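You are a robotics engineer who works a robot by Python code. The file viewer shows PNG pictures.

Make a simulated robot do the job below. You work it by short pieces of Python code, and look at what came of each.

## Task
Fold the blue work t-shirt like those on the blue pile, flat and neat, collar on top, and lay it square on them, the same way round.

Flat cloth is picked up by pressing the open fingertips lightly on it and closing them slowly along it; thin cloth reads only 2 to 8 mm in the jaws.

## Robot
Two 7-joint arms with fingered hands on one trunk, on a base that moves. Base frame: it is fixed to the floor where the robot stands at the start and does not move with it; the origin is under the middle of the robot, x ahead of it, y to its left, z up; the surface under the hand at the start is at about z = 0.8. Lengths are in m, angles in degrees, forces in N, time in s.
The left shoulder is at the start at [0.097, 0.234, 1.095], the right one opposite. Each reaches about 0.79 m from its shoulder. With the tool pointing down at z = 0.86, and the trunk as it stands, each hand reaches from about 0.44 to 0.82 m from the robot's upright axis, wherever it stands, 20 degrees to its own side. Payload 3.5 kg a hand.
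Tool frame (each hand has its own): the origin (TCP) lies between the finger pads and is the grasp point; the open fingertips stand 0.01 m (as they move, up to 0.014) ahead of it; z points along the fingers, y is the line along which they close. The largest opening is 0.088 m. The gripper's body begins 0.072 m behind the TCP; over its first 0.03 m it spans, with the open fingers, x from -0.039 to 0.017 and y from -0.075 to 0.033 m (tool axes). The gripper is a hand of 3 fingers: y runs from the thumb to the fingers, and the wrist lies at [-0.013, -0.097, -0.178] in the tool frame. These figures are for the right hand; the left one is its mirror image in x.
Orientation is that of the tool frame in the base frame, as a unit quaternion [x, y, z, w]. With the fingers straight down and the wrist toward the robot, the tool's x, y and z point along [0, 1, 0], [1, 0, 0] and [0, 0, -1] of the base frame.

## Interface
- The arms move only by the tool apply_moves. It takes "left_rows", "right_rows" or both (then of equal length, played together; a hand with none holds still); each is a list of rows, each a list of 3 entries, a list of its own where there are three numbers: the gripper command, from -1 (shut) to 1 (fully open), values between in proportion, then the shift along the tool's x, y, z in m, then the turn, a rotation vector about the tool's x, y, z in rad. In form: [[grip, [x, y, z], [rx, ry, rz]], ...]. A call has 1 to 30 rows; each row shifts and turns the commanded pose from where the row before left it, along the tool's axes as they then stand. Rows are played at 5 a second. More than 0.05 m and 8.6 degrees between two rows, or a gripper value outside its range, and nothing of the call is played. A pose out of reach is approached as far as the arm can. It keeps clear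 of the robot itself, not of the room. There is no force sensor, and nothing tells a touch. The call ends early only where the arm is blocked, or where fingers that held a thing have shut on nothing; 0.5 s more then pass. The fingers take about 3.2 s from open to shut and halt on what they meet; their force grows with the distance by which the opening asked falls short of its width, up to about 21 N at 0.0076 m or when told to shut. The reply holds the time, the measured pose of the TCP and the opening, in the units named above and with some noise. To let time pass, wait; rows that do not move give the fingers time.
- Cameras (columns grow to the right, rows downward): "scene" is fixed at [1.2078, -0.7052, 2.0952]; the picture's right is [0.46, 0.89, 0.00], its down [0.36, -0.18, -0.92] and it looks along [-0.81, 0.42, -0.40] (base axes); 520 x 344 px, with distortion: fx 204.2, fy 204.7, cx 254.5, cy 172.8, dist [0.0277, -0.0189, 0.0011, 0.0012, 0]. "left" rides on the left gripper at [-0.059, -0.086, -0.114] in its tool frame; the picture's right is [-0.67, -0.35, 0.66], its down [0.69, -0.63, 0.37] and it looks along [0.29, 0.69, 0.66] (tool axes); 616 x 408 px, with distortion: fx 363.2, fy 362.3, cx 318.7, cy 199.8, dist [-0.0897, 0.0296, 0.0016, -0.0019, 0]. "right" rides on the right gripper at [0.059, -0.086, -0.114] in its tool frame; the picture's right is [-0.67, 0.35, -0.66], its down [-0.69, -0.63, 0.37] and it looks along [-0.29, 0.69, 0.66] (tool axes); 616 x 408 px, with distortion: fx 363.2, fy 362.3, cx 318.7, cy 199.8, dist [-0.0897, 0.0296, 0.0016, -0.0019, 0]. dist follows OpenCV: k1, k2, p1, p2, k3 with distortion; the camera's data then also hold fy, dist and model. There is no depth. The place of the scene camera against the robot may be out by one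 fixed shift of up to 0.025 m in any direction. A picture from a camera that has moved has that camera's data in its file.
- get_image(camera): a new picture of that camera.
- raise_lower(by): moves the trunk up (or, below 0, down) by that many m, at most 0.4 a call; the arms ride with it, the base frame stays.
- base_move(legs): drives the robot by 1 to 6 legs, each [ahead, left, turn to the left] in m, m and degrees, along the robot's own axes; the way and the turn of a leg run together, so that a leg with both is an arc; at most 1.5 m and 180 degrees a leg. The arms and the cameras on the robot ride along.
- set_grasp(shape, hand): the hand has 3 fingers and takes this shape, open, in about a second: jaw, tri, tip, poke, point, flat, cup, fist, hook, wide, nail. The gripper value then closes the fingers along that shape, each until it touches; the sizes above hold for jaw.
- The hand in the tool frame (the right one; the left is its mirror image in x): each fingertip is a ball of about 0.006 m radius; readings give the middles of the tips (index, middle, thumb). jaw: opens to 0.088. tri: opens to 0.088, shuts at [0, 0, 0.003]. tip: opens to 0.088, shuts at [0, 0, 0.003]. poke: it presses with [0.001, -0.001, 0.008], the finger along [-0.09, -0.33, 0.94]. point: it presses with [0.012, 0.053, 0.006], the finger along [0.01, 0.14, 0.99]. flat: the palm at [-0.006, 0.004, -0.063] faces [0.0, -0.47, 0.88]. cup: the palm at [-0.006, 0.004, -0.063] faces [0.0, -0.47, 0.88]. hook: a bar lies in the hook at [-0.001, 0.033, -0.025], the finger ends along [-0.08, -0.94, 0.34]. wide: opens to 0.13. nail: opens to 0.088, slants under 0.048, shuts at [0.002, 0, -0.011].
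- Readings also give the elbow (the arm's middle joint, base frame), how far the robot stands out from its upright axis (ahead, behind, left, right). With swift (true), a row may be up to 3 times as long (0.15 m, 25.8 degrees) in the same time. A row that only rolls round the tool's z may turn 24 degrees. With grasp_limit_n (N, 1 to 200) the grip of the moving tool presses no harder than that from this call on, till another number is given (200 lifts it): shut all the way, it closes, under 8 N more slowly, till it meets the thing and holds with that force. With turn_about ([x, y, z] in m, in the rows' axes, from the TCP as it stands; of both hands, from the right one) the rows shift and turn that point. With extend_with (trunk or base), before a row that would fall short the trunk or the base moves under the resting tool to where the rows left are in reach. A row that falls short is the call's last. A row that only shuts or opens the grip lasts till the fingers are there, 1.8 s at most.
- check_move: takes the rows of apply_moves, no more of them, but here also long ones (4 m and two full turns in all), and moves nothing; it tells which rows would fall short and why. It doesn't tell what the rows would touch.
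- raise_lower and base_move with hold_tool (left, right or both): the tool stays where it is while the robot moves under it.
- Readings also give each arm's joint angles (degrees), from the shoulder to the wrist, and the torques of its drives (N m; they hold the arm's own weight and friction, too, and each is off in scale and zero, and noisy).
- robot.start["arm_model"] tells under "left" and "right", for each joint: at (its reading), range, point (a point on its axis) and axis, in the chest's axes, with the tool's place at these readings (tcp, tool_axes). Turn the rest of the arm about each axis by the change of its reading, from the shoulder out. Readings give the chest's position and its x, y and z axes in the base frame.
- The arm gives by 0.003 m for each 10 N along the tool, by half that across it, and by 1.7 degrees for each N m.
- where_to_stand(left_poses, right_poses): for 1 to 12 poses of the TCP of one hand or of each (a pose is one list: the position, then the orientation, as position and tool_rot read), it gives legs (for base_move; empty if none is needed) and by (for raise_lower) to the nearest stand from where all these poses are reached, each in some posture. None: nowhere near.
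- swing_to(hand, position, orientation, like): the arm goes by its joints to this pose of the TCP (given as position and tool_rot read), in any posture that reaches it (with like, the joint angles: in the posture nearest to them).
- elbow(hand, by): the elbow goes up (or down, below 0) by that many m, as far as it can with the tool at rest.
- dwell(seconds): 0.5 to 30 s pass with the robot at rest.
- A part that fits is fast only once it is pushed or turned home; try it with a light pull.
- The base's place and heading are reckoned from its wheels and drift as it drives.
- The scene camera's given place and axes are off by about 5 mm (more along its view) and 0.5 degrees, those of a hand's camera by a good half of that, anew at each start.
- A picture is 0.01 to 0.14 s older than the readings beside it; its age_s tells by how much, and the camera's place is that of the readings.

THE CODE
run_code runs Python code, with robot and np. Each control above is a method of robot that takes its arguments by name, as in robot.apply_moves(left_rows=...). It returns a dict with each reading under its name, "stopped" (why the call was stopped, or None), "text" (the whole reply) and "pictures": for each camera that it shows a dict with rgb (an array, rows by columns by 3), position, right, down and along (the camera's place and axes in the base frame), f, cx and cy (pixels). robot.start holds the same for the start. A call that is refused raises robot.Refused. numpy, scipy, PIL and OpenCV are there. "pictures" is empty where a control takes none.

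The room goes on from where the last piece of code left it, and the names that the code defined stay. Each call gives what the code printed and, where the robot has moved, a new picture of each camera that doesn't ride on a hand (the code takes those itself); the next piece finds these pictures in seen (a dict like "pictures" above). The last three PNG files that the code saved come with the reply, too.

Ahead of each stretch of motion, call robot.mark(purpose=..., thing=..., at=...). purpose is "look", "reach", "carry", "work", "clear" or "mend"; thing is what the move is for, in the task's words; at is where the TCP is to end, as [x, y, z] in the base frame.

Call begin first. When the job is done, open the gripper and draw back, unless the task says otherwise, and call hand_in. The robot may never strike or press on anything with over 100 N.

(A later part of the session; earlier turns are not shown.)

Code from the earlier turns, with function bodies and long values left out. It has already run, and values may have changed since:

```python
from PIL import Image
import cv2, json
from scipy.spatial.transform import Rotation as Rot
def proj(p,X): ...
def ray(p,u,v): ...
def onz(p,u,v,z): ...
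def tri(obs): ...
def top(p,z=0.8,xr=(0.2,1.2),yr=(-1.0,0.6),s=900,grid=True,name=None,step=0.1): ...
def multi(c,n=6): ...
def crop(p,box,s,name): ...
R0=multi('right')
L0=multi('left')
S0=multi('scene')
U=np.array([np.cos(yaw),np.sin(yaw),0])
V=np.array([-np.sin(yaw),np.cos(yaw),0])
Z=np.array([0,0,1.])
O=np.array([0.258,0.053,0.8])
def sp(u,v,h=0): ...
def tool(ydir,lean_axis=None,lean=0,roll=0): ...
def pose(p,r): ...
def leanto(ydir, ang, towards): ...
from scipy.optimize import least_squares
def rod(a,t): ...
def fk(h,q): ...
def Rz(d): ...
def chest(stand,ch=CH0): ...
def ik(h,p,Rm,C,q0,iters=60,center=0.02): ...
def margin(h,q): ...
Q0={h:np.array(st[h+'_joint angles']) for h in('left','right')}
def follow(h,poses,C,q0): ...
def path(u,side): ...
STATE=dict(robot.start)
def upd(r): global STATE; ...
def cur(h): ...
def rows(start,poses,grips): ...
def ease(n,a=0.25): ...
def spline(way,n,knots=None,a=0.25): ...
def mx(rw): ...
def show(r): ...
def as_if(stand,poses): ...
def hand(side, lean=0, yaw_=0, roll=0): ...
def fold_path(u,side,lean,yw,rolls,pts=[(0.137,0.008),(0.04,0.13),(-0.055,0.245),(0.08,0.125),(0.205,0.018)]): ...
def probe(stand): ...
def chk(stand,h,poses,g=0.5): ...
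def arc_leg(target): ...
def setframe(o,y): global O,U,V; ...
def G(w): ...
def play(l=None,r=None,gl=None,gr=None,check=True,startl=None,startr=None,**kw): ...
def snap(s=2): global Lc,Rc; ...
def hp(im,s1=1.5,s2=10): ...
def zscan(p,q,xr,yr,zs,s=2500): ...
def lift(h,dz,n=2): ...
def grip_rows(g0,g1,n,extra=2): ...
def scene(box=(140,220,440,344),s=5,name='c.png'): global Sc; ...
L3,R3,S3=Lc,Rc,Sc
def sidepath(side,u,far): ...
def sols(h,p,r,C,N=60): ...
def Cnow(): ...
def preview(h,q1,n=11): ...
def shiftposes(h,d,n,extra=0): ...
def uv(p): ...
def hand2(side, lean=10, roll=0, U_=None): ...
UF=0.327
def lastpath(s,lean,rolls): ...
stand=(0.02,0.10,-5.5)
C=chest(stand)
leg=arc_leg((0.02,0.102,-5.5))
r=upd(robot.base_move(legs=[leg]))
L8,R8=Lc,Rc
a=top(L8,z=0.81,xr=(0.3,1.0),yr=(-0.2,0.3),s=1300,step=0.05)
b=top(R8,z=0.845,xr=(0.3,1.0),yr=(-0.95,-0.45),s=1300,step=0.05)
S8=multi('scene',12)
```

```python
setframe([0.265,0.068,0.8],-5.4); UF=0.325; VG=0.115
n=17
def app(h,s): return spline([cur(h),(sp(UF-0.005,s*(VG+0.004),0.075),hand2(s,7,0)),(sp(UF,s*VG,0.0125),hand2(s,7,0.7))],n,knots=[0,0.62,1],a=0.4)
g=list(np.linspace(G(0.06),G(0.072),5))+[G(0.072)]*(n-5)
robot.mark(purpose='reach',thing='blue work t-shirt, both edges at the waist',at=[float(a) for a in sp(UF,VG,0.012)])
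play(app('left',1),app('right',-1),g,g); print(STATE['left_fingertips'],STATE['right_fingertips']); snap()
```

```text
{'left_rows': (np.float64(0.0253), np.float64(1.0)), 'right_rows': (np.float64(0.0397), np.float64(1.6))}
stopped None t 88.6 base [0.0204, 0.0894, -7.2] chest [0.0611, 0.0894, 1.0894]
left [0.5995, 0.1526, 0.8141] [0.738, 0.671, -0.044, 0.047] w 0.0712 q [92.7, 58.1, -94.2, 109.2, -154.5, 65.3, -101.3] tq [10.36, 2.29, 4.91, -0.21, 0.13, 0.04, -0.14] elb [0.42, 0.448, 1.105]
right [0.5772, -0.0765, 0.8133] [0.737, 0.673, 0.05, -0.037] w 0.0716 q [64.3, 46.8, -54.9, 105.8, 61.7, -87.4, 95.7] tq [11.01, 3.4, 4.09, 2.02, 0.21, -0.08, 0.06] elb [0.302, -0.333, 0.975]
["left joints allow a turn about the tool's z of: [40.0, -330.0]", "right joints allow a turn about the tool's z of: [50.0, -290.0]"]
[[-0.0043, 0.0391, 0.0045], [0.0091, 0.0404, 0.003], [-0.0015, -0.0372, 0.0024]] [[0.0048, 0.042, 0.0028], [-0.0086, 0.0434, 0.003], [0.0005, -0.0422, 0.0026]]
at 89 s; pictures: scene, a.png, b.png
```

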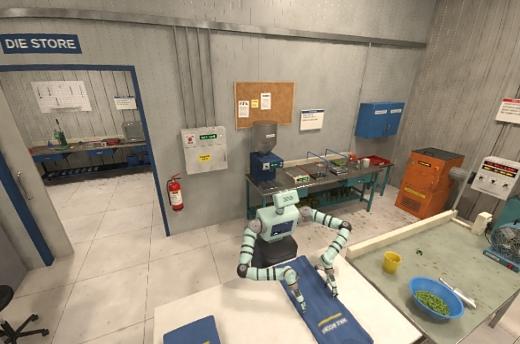

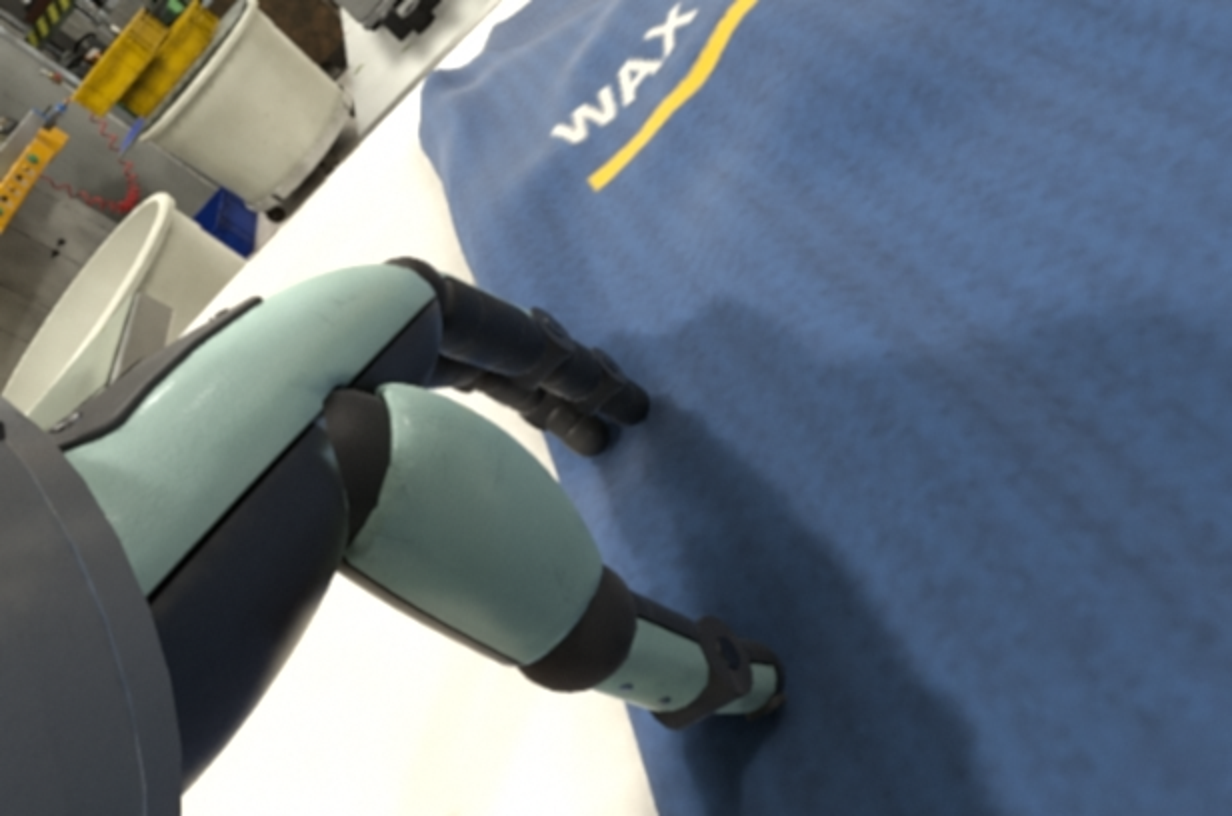

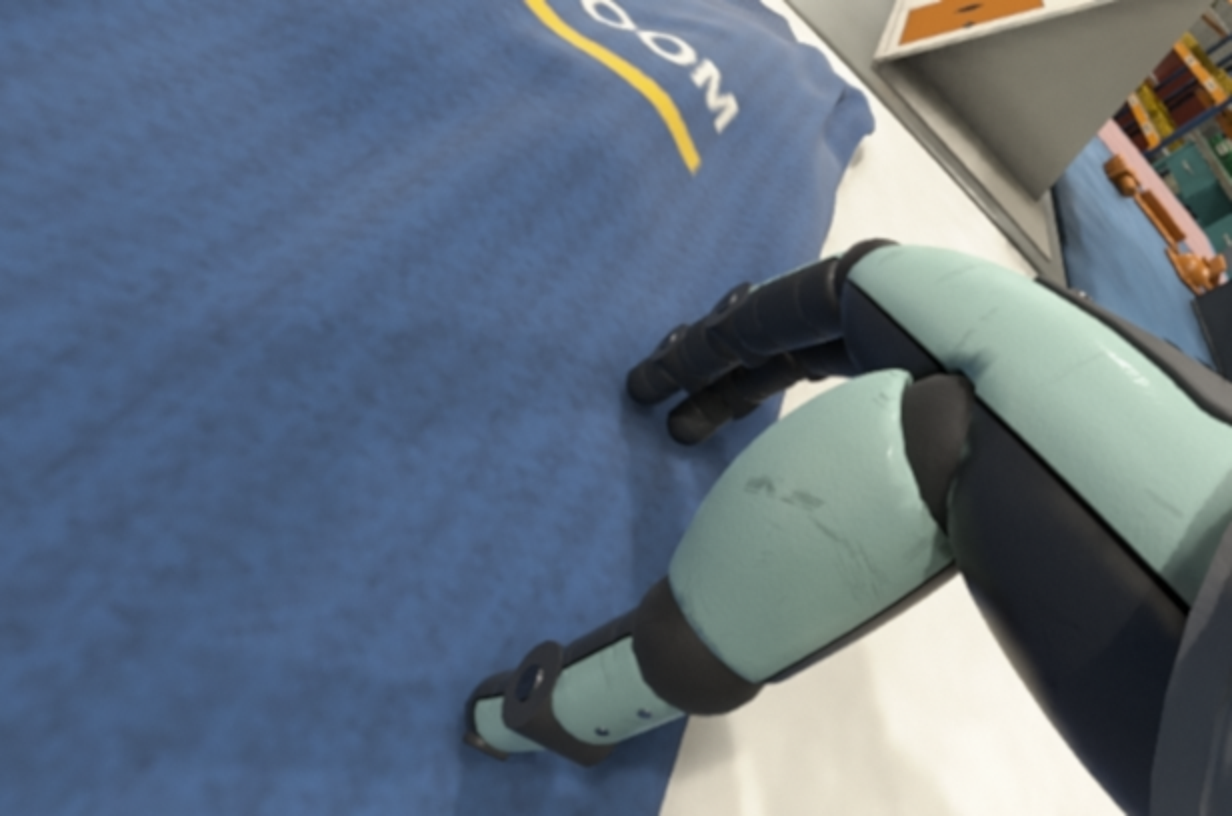

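```python
robot.mark(purpose='work',thing='blue work t-shirt, pinch the waist line',at=[float(a) for a in sp(UF,VG,0.011)])
n=14
g=[G(0.072)]+list(np.linspace(G(0.072),-1,n+1)[1:])+[-1,-1]
play(shiftposes('left',-0.002*Z,1,n+2),shiftposes('right',-0.0024*Z,1,n+2),g,g,grasp_limit_n=14); print(STATE['left_fingertips'],STATE['right_fingertips']); snap(); scene(box=(230,220,400,344),s=7)
```

```text
{'left_rows': (np.float64(0.002), np.float64(0.0)), 'right_rows': (np.float64(0.0024), np.float64(0.0))}
stopped None t 96.8 base [0.0205, 0.0894, -7.2] chest [0.0606, 0.0893, 1.0894]
left [0.5998, 0.1521, 0.8132] [0.738, 0.671, -0.042, 0.048] w 0.0106 q [92.6, 57.9, -94.2, 109.0, -154.8, 65.2, -101.2] tq [9.21, 2.46, 3.19, 0.71, 0.4, 0.23, -0.12] elb [0.42, 0.447, 1.104]
right [0.5772, -0.0764, 0.8125] [0.737, 0.673, 0.05, -0.036] w 0.012 q [64.3, 46.6, -55.0, 105.6, 61.6, -87.3, 95.6] tq [10.09, 3.65, 3.3, 1.76, 0.49, -0.02, 0.08] elb [0.302, -0.332, 0.975]
["left joints allow a turn about the tool's z of: [40.0, -330.0]", "right joints allow a turn about the tool's z of: [50.0, -290.0]"]
[[-0.0045, 0.0101, 0.003], [0.0112, 0.0117, 0.0036], [-0.0015, -0.0075, 0.001]] [[0.0047, 0.0097, 0.0023], [-0.0088, 0.0103, 0.0016], [0.0007, -0.0076, 0.0007]]
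at 97 s; pictures: scene, a.png, b.png, c.png
```

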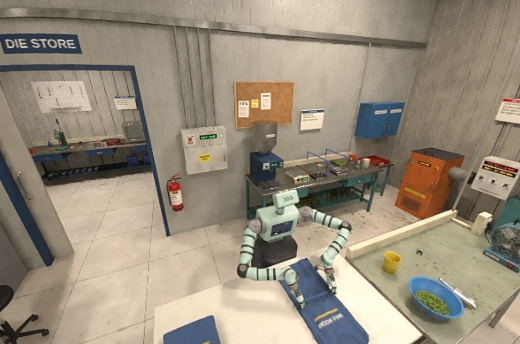

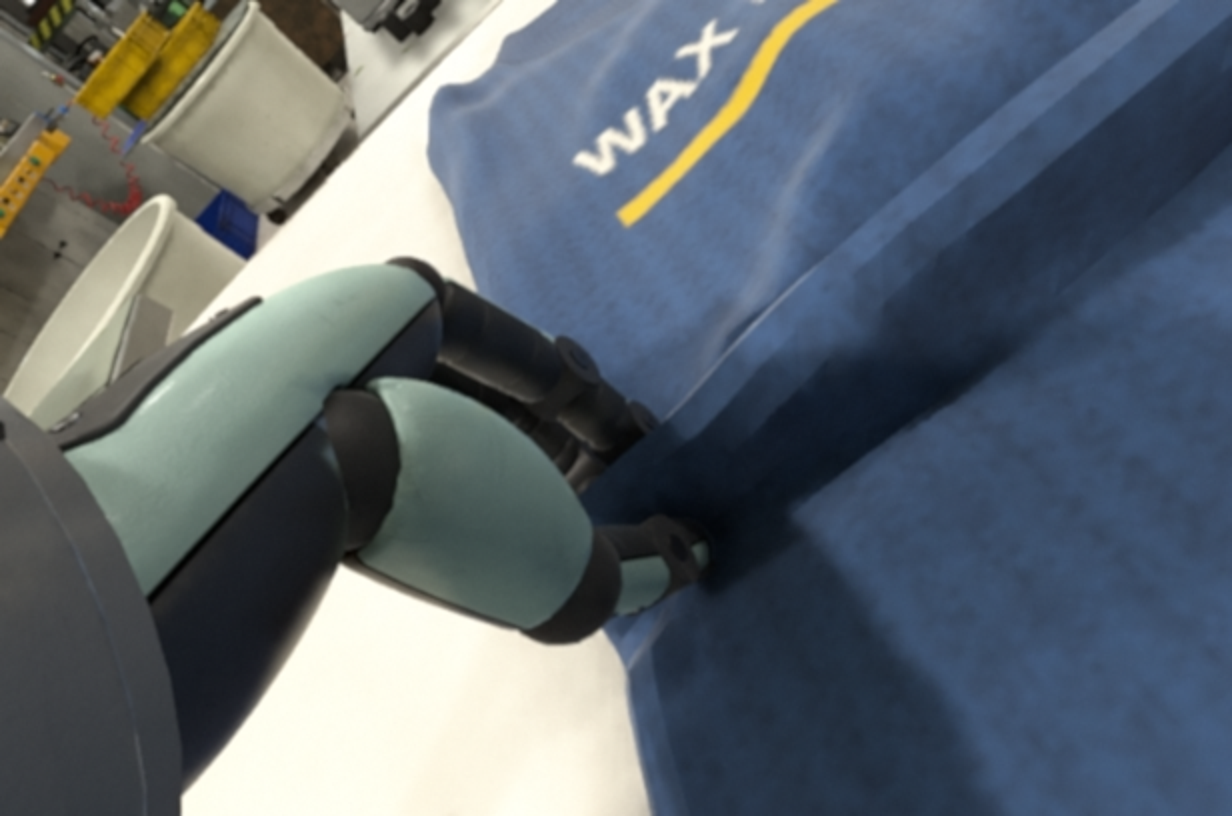

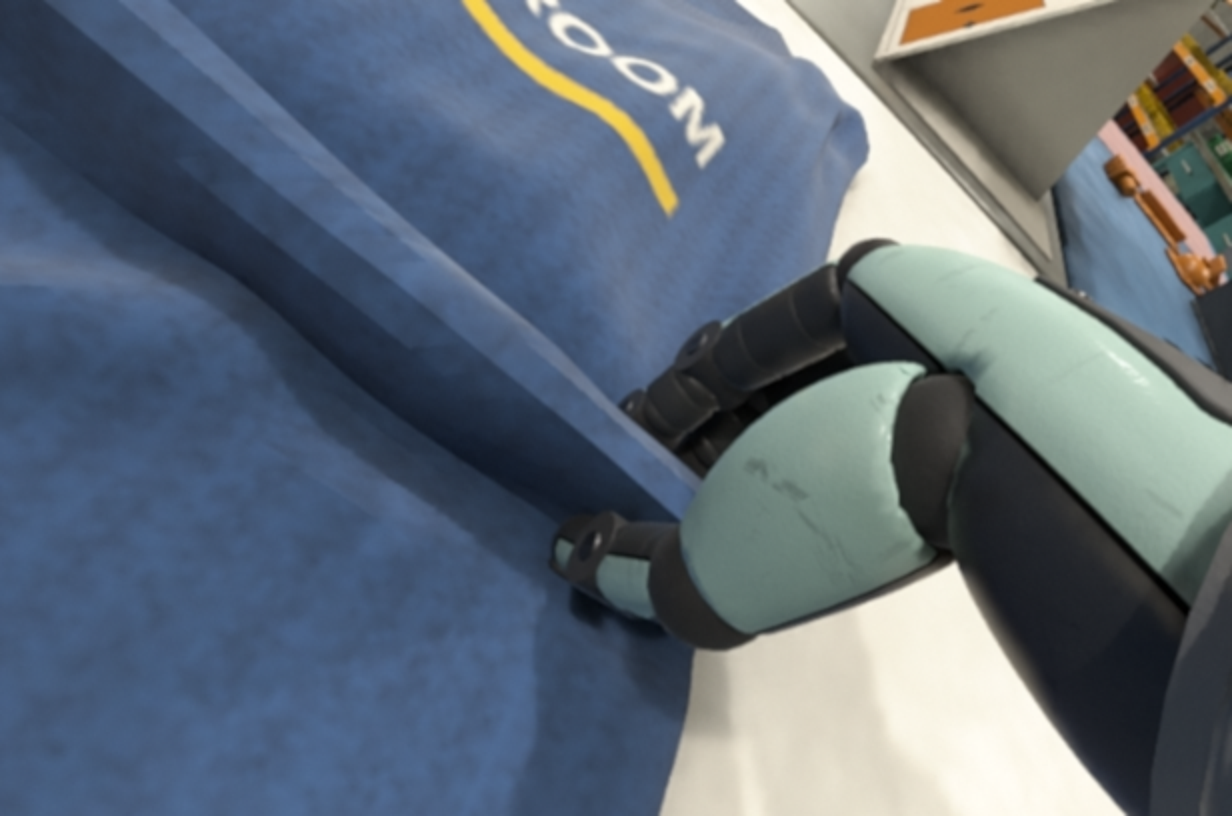

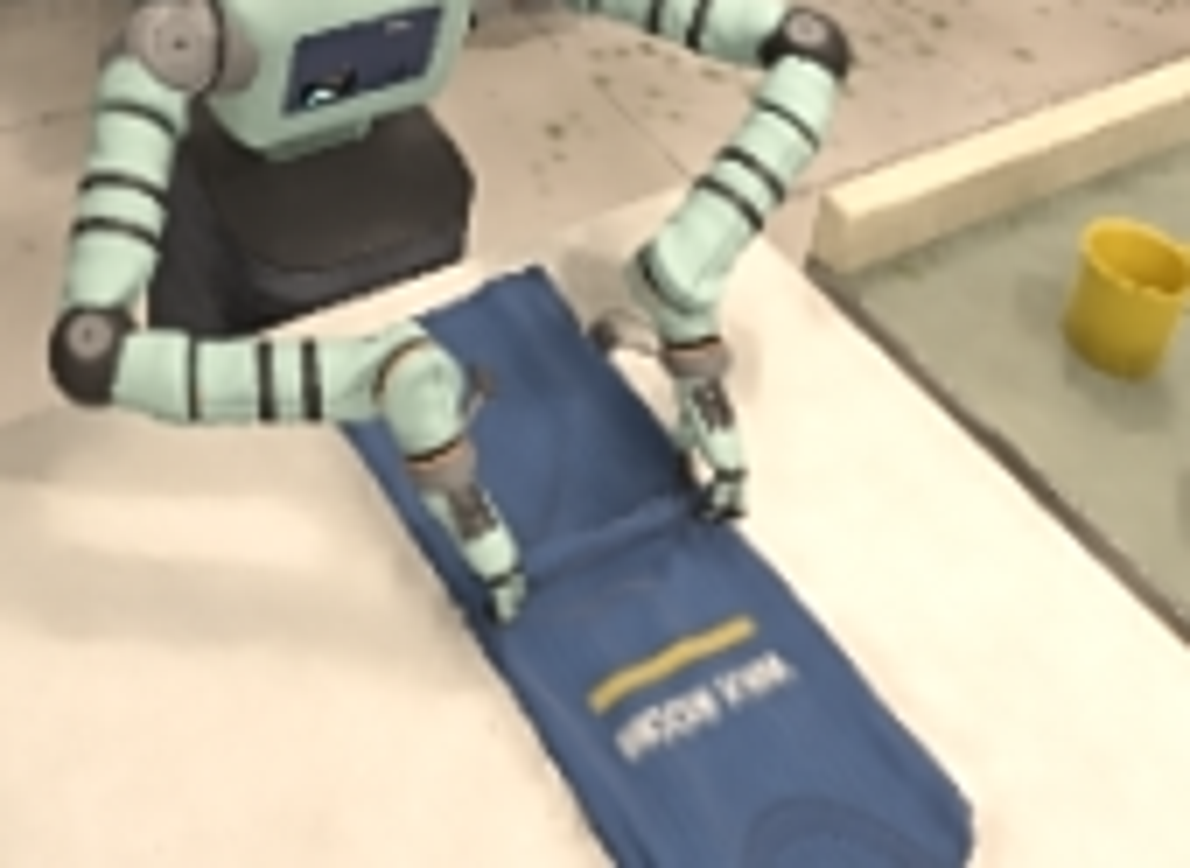

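```python
n=26
def up(h,s): return spline([cur(h),(sp(UF+0.02,s*(VG+0.001),0.09),hand2(s,7,3)),(sp(UF+0.085,s*(VG+0.002),0.26),hand2(s,6,15)),(sp(UF+0.12,s*(VG+0.002),0.405),hand2(s,5,27))],n,a=0.35)
l,r=up('left',1),up('right',-1)
robot.mark(purpose='carry',thing='blue work t-shirt, folded in half, to the blue pile',at=[0.45,-0.61,0.875])
play(l,r,-1,-1); print(STATE['left_fingertips'],STATE['right_fingertips']); snap(); scene(box=(230,200,400,344),s=7)
```

```text
{'left_rows': (np.float64(0.0212), np.float64(1.7)), 'right_rows': (np.float64(0.0213), np.float64(1.7))}
stopped None t 103.2 base [0.0205, 0.0894, -7.2] chest [0.0627, 0.0892, 1.0892]
left [0.7194, 0.1402, 1.2015] [0.726, 0.645, 0.126, 0.2] w 0.0078 q [126.4, 59.6, -84.6, 84.6, -134.6, 71.2, -134.3] tq [13.13, 1.56, 6.24, -3.69, -0.28, -0.2, -0.01] elb [0.39, 0.414, 1.256]
right [0.6969, -0.0913, 1.2018] [0.712, 0.661, 0.188, 0.143] w 0.0112 q [102.5, 44.8, -41.0, 80.7, 72.7, -95.3, 77.0] tq [15.17, 3.83, 4.65, 0.64, -0.23, 0.14, 0.08] elb [0.361, -0.276, 1.156]
["left joints allow a turn about the tool's z of: [30.0, -90.0]", "right joints allow a turn about the tool's z of: [80.0, -90.0]"]
[[-0.0045, 0.0101, 0.003], [0.0092, 0.0109, 0.0031], [-0.0008, -0.0055, 0.0009]] [[0.0061, 0.011, 0.0028], [-0.0088, 0.0103, 0.0016], [0.0002, -0.0067, 0.0013]]
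at 104 s; pictures: scene, a.png, b.png, c.png
```

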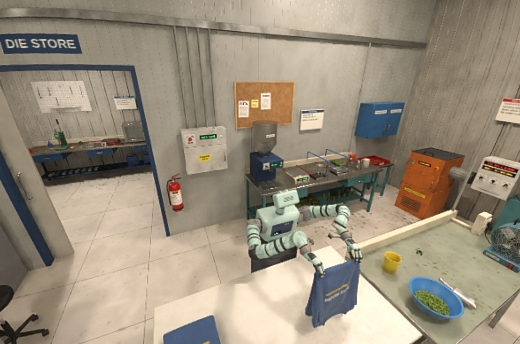

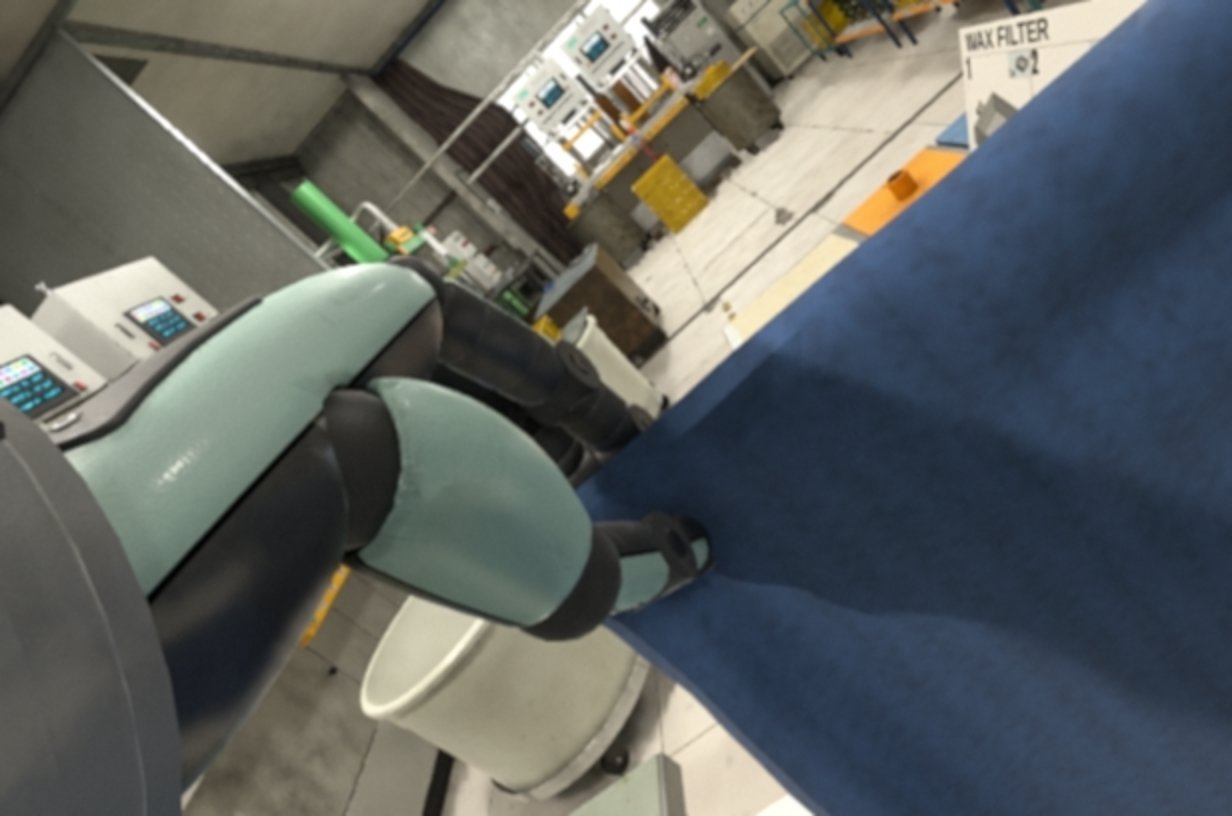

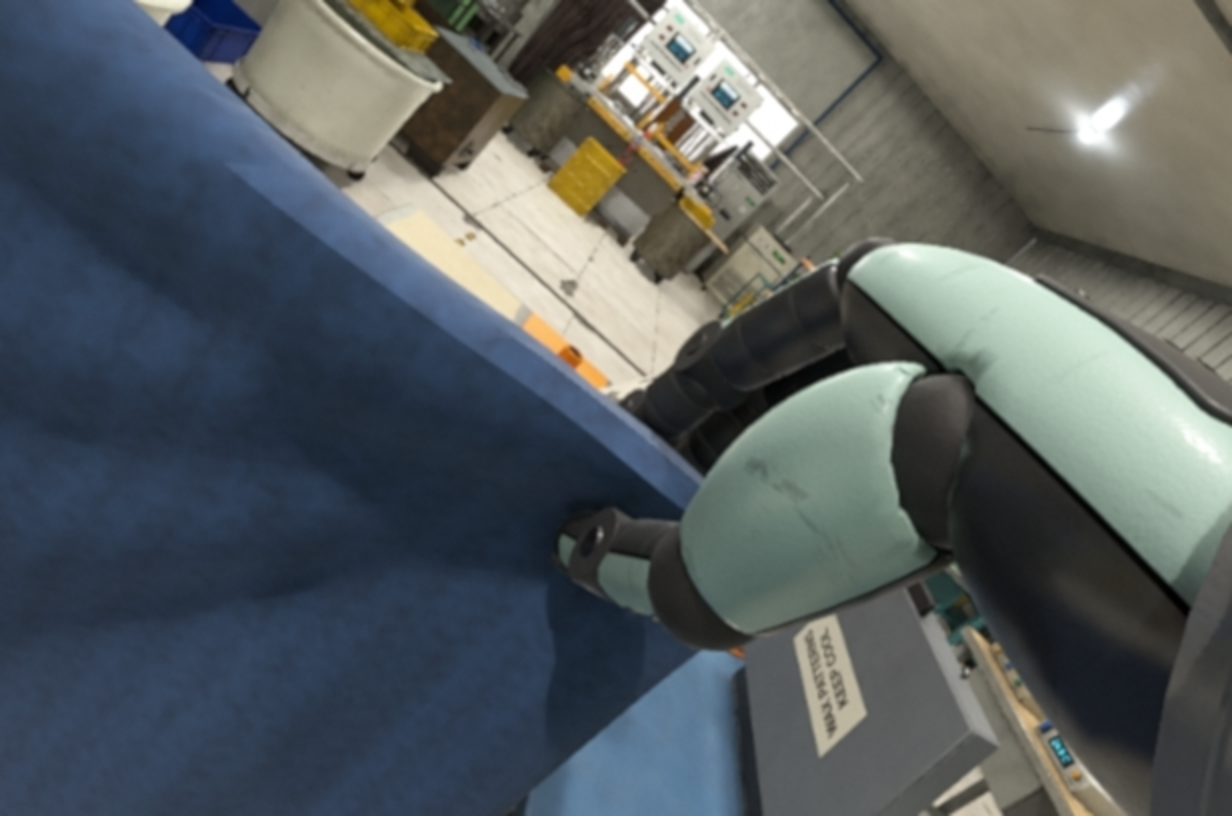

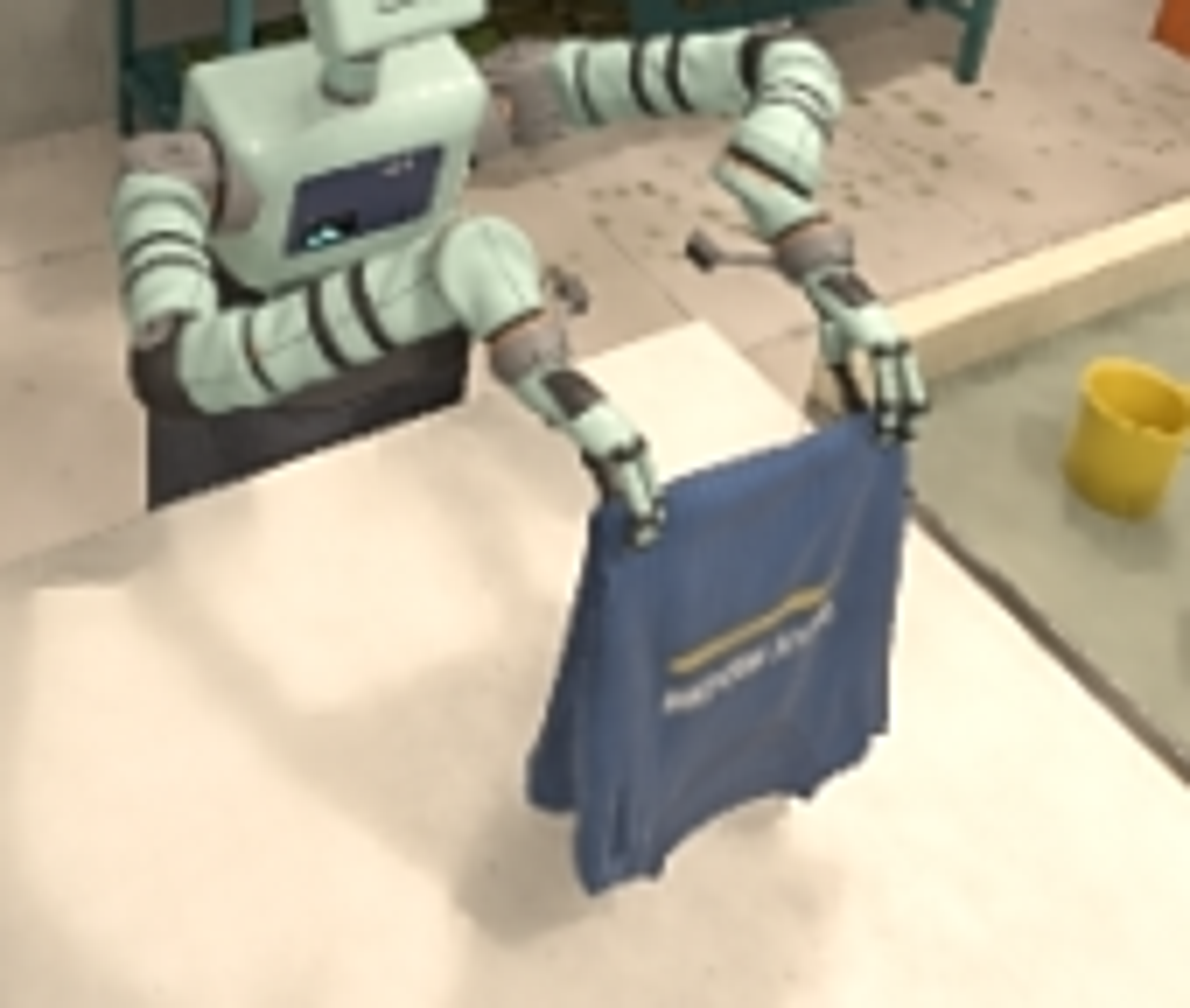

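```python
S9=multi('scene',10); p=dict(S9); p['rgb']=(255*np.clip(S9['rgb']/190.,0,1)**0.8).astype(np.uint8)
crop(p,(295,250,370,335),13,'a.png')
def onv(p,u,v,vv,off):
    d=ray(p,u,v); c=p['position']+off; t=(vv-(c-O)@V)/(d@V); return uv(c+t*d)
off=np.array([0.007,-0.018,0])
for h in('left','right'):
    P_,Rr=cur(h); print(h,uv(P_),((proj(S9,P_-off)-[295,250])*13).round(0))
for nm,px,vv in(('right shoulder',(315.3,327.1),-0.14),('hem right',(307,315),-0.14),('right collar tip',(323.5,325),-0.075),('left collar tip',(345.3,314),0.075),('left shoulder',(356,305),0.14)):
    print(nm,onv(S9,*px,vv,off))
```

```text
left [0.4456 0.1146 0.4015] [764. 152.]
right [ 0.445  -0.1179  0.4018] [305. 325.]
right shoulder [ 0.5049 -0.14    0.0913]
hem right [ 0.4312 -0.14    0.0816]
right collar tip [ 0.4983 -0.075   0.0572]
left collar tip [0.502  0.075  0.0689]
left shoulder [0.5058 0.14   0.1168]
at 104 s; pictures: a.png
```

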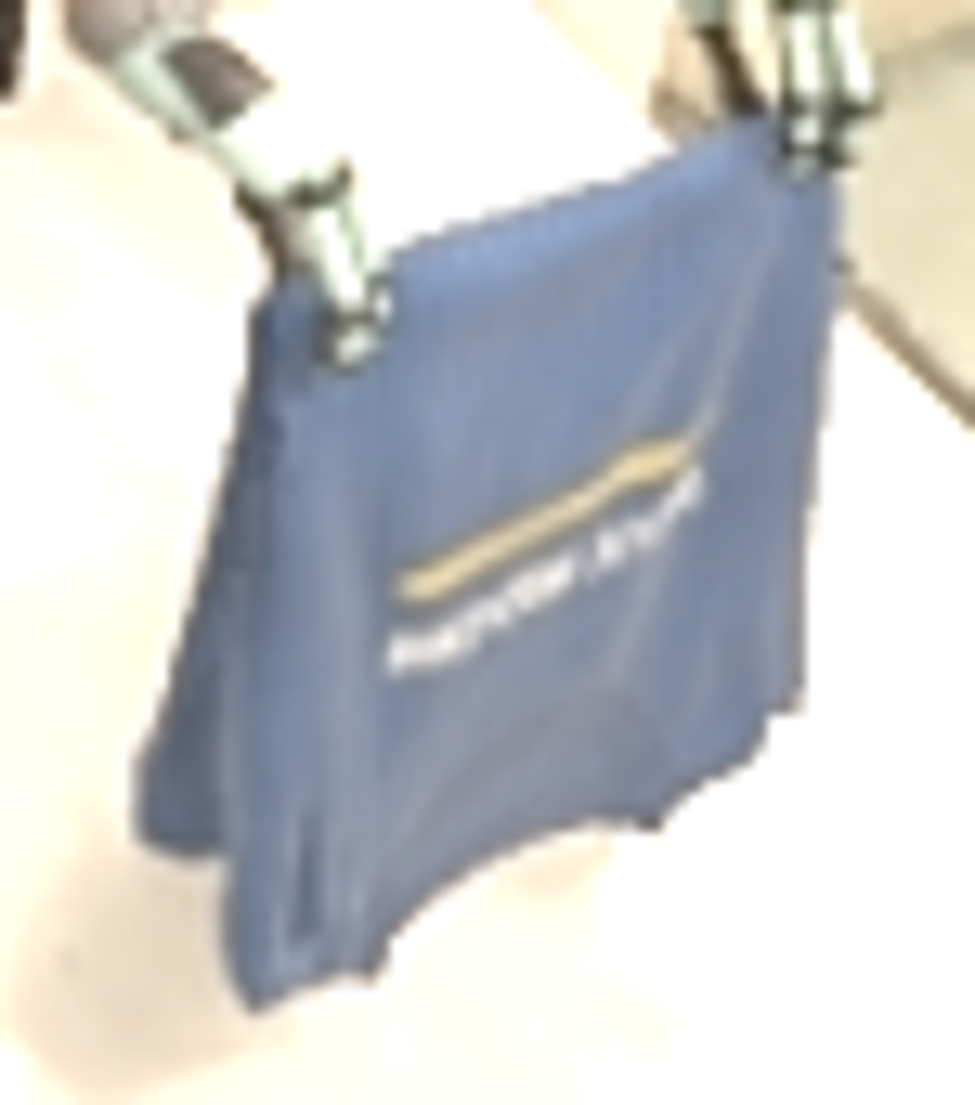

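```python
OS,US,VS=O.copy(),U.copy(),V.copy()
setframe([0.394,-0.722,0.8],-4.6)   # frame of the pile: origin at the middle of its near edge
def laypath(s,dv=0):
    pts=[(0.345,0.40,33),(0.27,0.315,28),(0.185,0.215,19),(0.10,0.125,9),(0.055,0.088,3),(0.033,0.078,0)]
    return [(sp(u,s*0.117+dv,h),hand2(s,4,ro)) for u,h,ro in pts]
for stand in [(-0.025,-0.688,-4.6),(-0.01,-0.689,-4.6),(-0.04,-0.687,-4.6)]:
    t=robot.check_move(left_rows=rows(cur('left'),as_if(stand,laypath(1)),-1),right_rows=rows(cur('right'),as_if(stand,laypath(-1)),-1))['text']
    print(stand,[x[:150] for x in t.split('\n') if 'fingertips' not in x])
print(robot.where_to_stand(left_poses=[pose(*a) for a in laypath(1)],right_poses=[pose(*a) for a in laypath(-1)])['text'])
for s in[(-0.025,-0.72,-7.2),(0.02,-0.72,-7.2),(0.06,-0.72,-7.2)]: print(s,probe(s))
```

```text
(-0.025, -0.688, -4.6) ['every row is in reach']
(-0.01, -0.689, -4.6) ['every row is in reach']
(-0.04, -0.687, -4.6) ['every row is in reach']
legs: [[0.075, -0.675, 0.0]]
by: 0.0
(-0.025, -0.72, -7.2) legs: [[0.0, -0.825, 0.0]] | by: -0.1
(0.02, -0.72, -7.2) legs: [[0.0, -0.825, 0.0]] | by: -0.1
(0.06, -0.72, -7.2) legs: None | by: None
at 104 s; pictures: scene
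```

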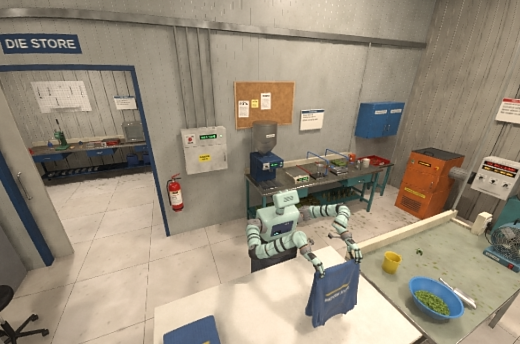

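```python
def laypath(s,r0=36,lean=4):
    pts=[(0.33,0.40,r0-2),(0.352,0.352,r0),(0.27,0.27,r0*0.8),(0.185,0.19,r0*0.52),(0.10,0.118,r0*0.25),(0.055,0.088,3),(0.033,0.078,0)]
    return [(sp(u,s*0.117,h),hand2(s,lean,ro)) for u,h,ro in pts]
for stand in [(-0.02,-0.595,-4.6),(0.0,-0.592,-4.6),(0.01,-0.59,-7.2),(-0.075,-0.68,-4.6),(-0.06,-0.68,-4.6)]:
    for r0 in (34,44):
        t=robot.check_move(left_rows=rows(cur('left'),as_if(stand,laypath(1,r0)),-1),right_rows=rows(cur('right'),as_if(stand,laypath(-1,r0)),-1))['text']
        print(stand,r0,[x[:125] for x in t.split('\n') if 'fingertips' not in x])
```

```text
(-0.02, -0.595, -4.6) 34 ['every row is in reach']
(-0.02, -0.595, -4.6) 44 ['every row is in reach']
(0.0, -0.592, -4.6) 34 ['every row is in reach']
(0.0, -0.592, -4.6) 44 ['every row is in reach']
(0.01, -0.59, -7.2) 34 ['every row is in reach']
(0.01, -0.59, -7.2) 44 ['every row is in reach']
(-0.075, -0.68, -4.6) 34 ['every row is in reach']
(-0.075, -0.68, -4.6) 44 ['every row is in reach']
(-0.06, -0.68, -4.6) 34 ['every row is in reach']
(-0.06, -0.68, -4.6) 44 ['every row is in reach']
at 104 s; pictures: scene
```

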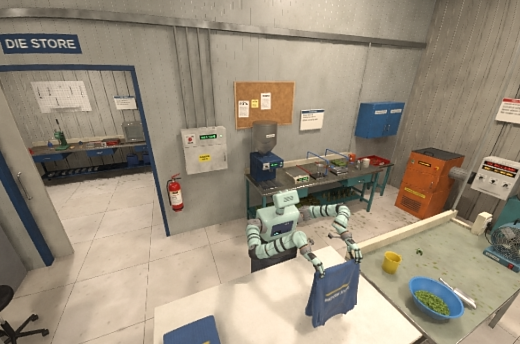

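```python
leg=arc_leg((-0.074,-0.68,-4.8)); print(leg)
robot.mark(purpose='carry',thing='blue work t-shirt, folded in half, to the blue pile',at=[float(a) for a in sp(0.033,0.117,0.078)])
r=upd(robot.base_move(legs=[leg])); show(r); print(uv(cur('left')[0]),uv(cur('right')[0]))
snap(); scene(box=(110,220,280,344),s=7)
```

```text
[-0.013559110734346567, -0.7751197524272587, 2.4000000000000004]
stopped None t 108.4 base [-0.0675, -0.6863, -4.9] chest [-0.0284, -0.6865, 1.0892]
left [0.626, -0.6124, 1.202] [0.715, 0.658, 0.129, 0.197] w 0.0078 q [126.4, 59.7, -84.6, 84.6, -134.5, 71.2, -134.5] tq [12.55, 1.68, 6.28, -3.54, -0.27, -0.22, -0.07] elb [0.287, -0.351, 1.256]
right [0.6121, -0.8446, 1.2023] [0.7, 0.674, 0.19, 0.141] w 0.0112 q [102.6, 44.7, -41.0, 80.5, 72.7, -95.2, 76.9] tq [15.34, 3.0, 4.54, 0.52, -0.27, 0.05, 0.09] elb [0.283, -1.041, 1.156]
[0.2225 0.1279 0.402 ] [ 0.2272 -0.1047  0.4023]
at 114 s; pictures: scene, a.png, b.png, c.png
```

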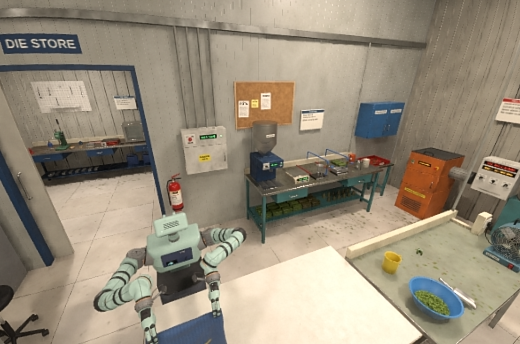

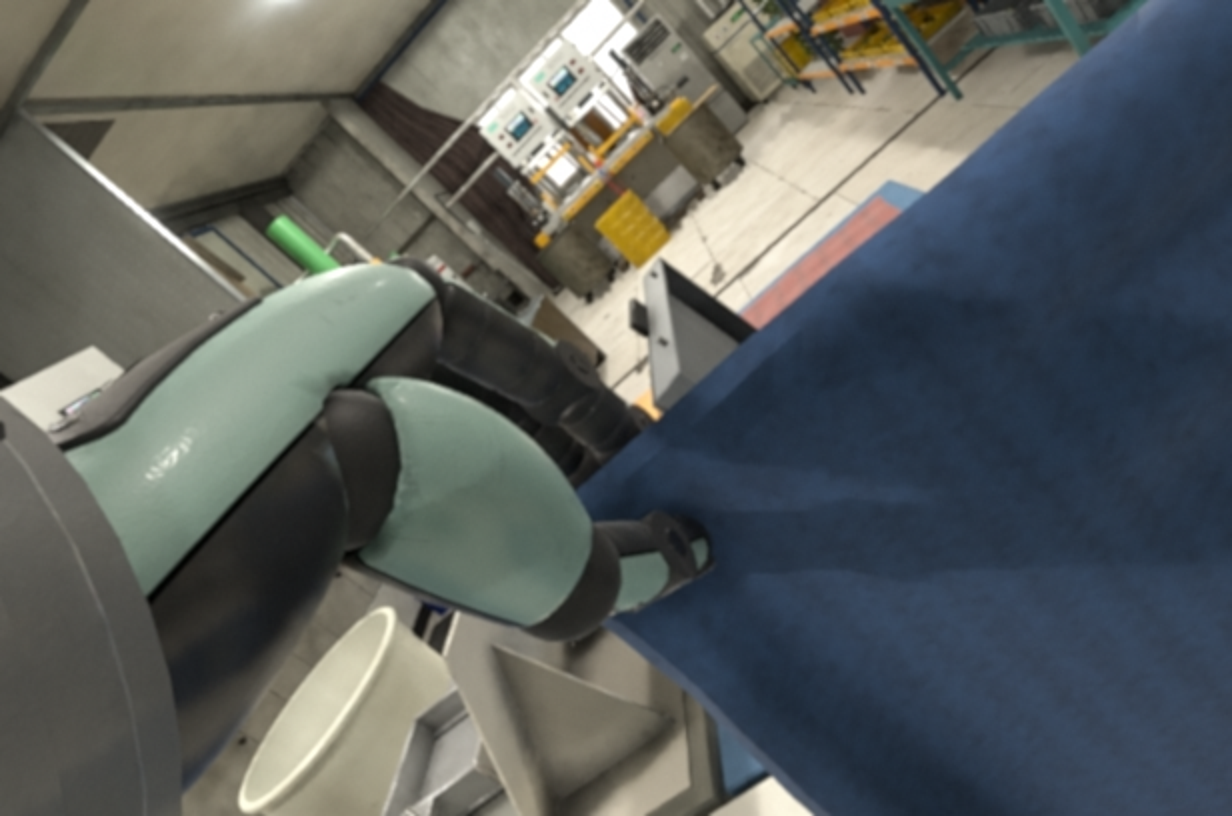

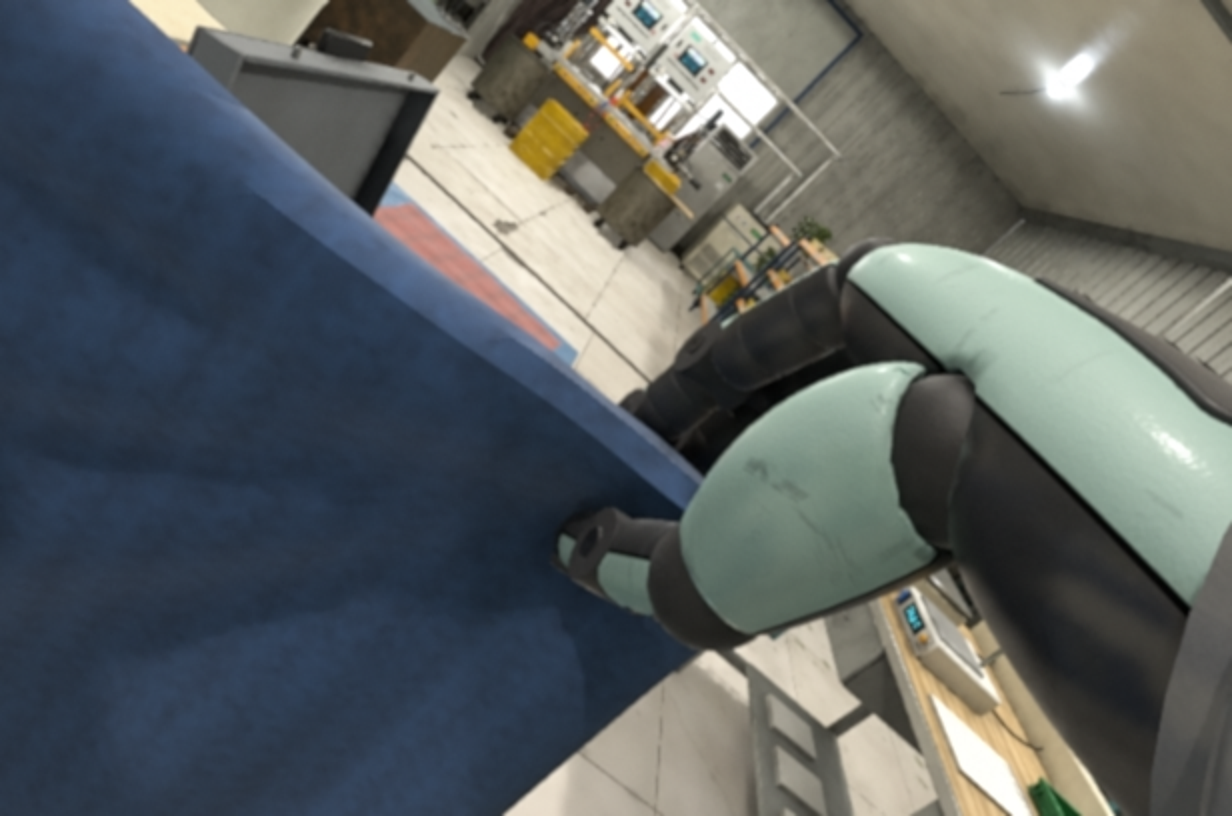

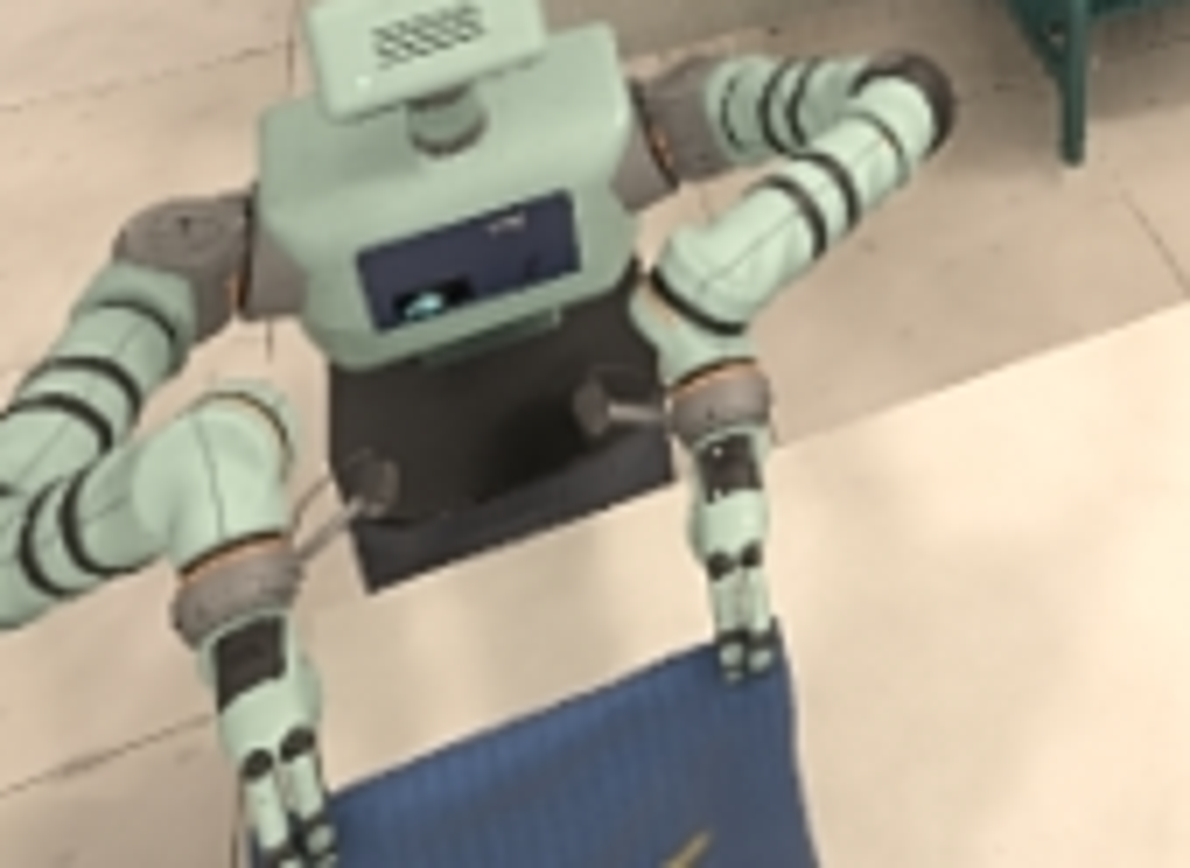

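```python
S10=multi('scene',12)
def tips(stt,h): return np.array(stt[h+'_position'])+Rot.from_quat(stt[h+'_tool_rot']).apply(stt[h+'_fingertips'])
def camp(stt,h): return np.array(stt[h+'_position'])+Rot.from_quat(stt[h+'_tool_rot']).apply([0.059 if h=='right' else -0.059,-0.086,-0.114])
def patch(p,pts,c,half=14,s=20):
    x0,y0=int(c[0]-half),int(c[1]-half)
    im=np.array(Image.fromarray(p['rgb']).crop((x0,y0,x0+2*half,y0+2*half)).resize((2*half*s,2*half*s),Image.BICUBIC))
    for q in proj(p,pts): cv2.circle(im,(int((q[0]-x0+.5)*s),int((q[1]-y0+.5)*s)),6,(255,0,0),2)
    cv2.putText(im,f'{x0},{y0}',(5,20),0,0.6,(255,0,0),2); return im
ims=[]
for p,stt in((S0,robot.start),(S10,STATE)):
    ims.append(np.hstack([patch(p,tips(stt,h),proj(p,tips(stt,h).mean(0))) for h in('right','left')]))
Image.fromarray(np.vstack(ims)).save('a.png')
```

```text
at 117 s; pictures: a.png
```

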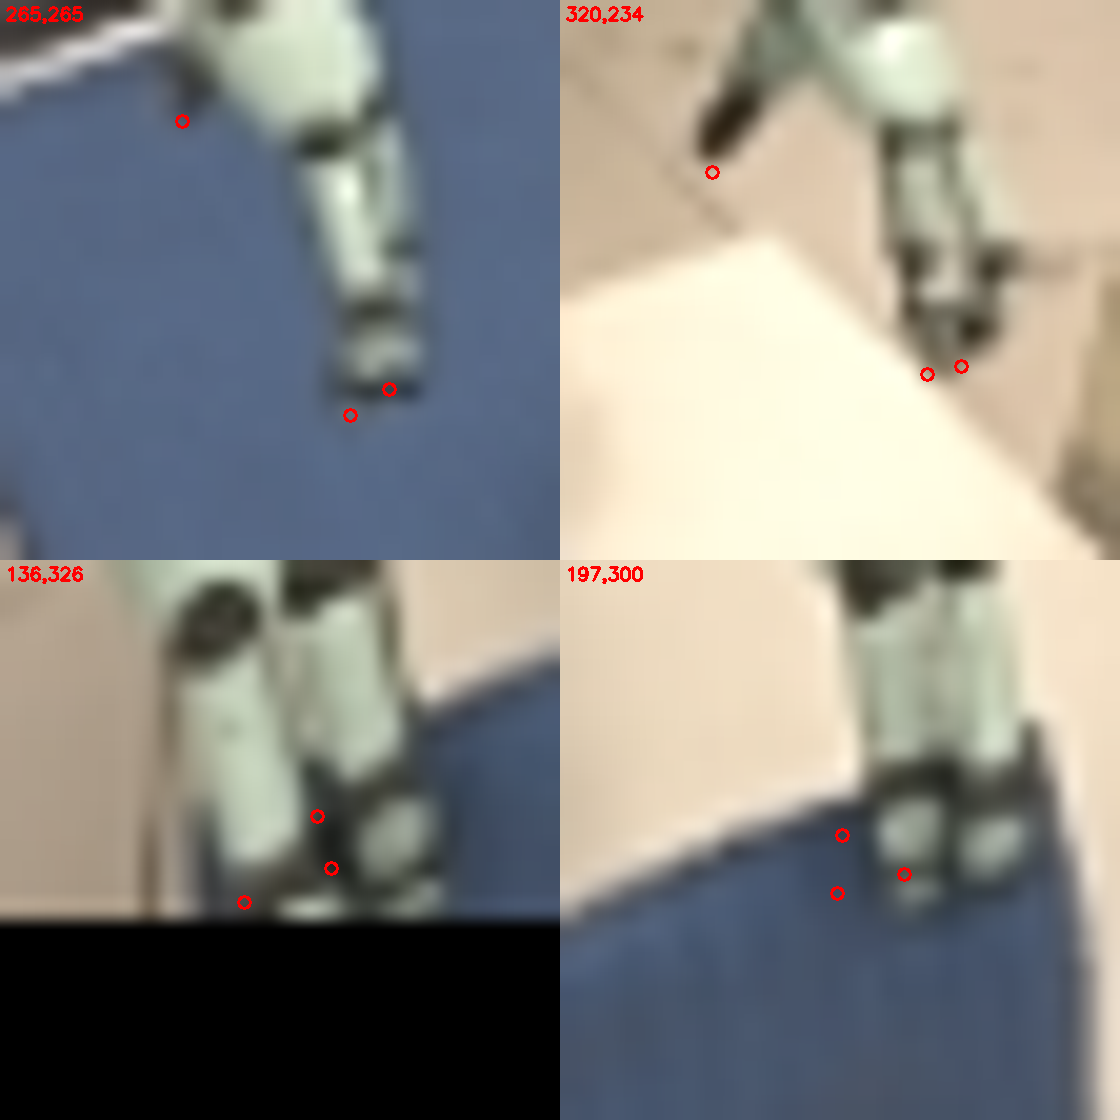

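```python
pairs=[((0.737,0.104),(0.726,0.111)),((0.722,-0.072),(0.712,-0.071)),((0.695,0.266),(0.687,0.271)),((0.679,0.312),(0.671,0.326)),((0.82,0.386),(0.81,0.396)),((0.651,-0.229),(0.647,-0.227)),((0.628,-0.274),(0.622,-0.274)),((0.238,-0.19),(0.226,-0.19))]
X3=[np.array([*a,0.803]) for a,b in pairs]; px=[proj(S0,np.array([*b,0.8])) for a,b in pairs]
for h,d in(('right',(0.7,-1.2)),('left',(0.6,-1.3))):
    m=tips(robot.start,h).mean(0); X3+= [m]*2; px+=[proj(S0,m)+d]*2
X3=np.array(X3);px=np.array(px)
def camfit(t):
    R=Rot.from_rotvec(t[3:]); p=dict(S0); p['position']=S0['position']+t[:3]
    for k in('right','down','along'): p[k]=R.apply(S0[k])
    return p
f=least_squares(lambda t:np.r_[((proj(camfit(t),X3)-px)/0.6).ravel(),t[:3]/0.012,t[3:]/0.006],np.zeros(6)); print(f.x.round(4),(proj(camfit(f.x),X3)-px).round(1).tolist())
SC=camfit(f.x)
pile_true=[onz(SC,*proj(S0,np.array([x,y,0.848])),0.848) for x,y in((0.397,-0.6),(0.38,-0.82),(0.42,-0.569),(0.41,-0.841),(0.527,-0.628))]
print(np.round(pile_true,4))
for h,d in(('left',(4.1,0.0)),('right',(3.9,1.0))):
    m=tips(STATE,h)[:2].mean(0); q=proj(S0,m)+d
    print(h,'true - told',(onz(SC,*q,m[2])-m).round(4),'raw',(onz(S0,*q,m[2])-m).round(4))
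```

```text
[-0.0066 -0.0033 -0.0056  0.0009 -0.0053 -0.0037] [[0.5, 0.6], [1.0, 0.2], [0.3, -0.2], [-0.6, 0.3], [0.3, 0.5], [0.0, -0.7], [0.5, -0.5], [0.5, -0.2], [-0.7, 0.0], [-0.7, 0.0], [-0.7, 0.1], [-0.7, 0.1]]
[[ 0.4036 -0.6001  0.848 ]
 [ 0.3861 -0.8184  0.848 ]
 [ 0.4264 -0.5694  0.848 ]
 [ 0.4157 -0.8393  0.848 ]
 [ 0.5321 -0.6283  0.848 ]]
left true - told [0.0116 0.0137 0.    ] raw [0.0078 0.0152 0.    ]
right true - told [0.0134 0.0136 0.    ] raw [0.0101 0.0128 0.    ]
at 117 s; pictures: none, as the robot has not moved
```

```python
def camfrom(h,pos,quat):
    p0=L0 if h=='left' else R0; R_0=Rot.from_quat(robot.start[h+'_tool_rot']); P_0=np.array(robot.start[h+'_position']); R1_=Rot.from_quat(quat); D=R1_*R_0.inv()
    p=dict(p0); p['position']=np.array(pos)+D.apply(p0['position']-P_0)
    for k in('right','down','along'): p[k]=D.apply(p0[k])
    return p
for h,pos,q,pp,b in(('left',[0.5995,0.1526,0.8141],[0.738,0.671,-0.044,0.047],[(655,816),(628,710),(555,470),(470,265)],(1.5,2)),('right',[0.5772,-0.0765,0.8133],[0.737,0.673,0.05,-0.037],[(660,816),(688,720),(780,415),(822,255)],(-2.5,7))):
    c=camfrom(h,pos,q)
    print(h,[np.round([(onz(c,u/2+b[0],v/2+b[1],0.808)-pos)@US,(onz(c,u/2+b[0],v/2+b[1],0.808)-pos)@VS],3).tolist() for u,v in pp])
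setframe([0.379,-0.717,0.8],-4.6); print(uv(cur('left')[0]),uv(cur('right')[0]))
t=robot.check_move(left_rows=rows(cur('left'),laypath(1,36),-1),right_rows=rows(cur('right'),laypath(-1,36),-1))['text']; print(t)
```

```text
left [[-0.045, 0.027], [-0.025, 0.025], [0.04, 0.021], [0.152, 0.024]]
right [[-0.043, -0.038], [-0.024, -0.037], [0.071, -0.035], [0.162, -0.031]]
[0.2378 0.1241 0.402 ] [ 0.2426 -0.1085  0.4023]
every row is in reach
left fingertips at the last pose, as now bent (base frame): [[0.432, -0.61, 0.875], [0.434, -0.596, 0.874], [0.416, -0.604, 0.877]]
right fingertips at the last pose, as now bent (base frame): [[0.414, -0.831, 0.875], [0.413, -0.846, 0.875], [0.397, -0.834, 0.877]]
at 117 s; pictures: scene
```

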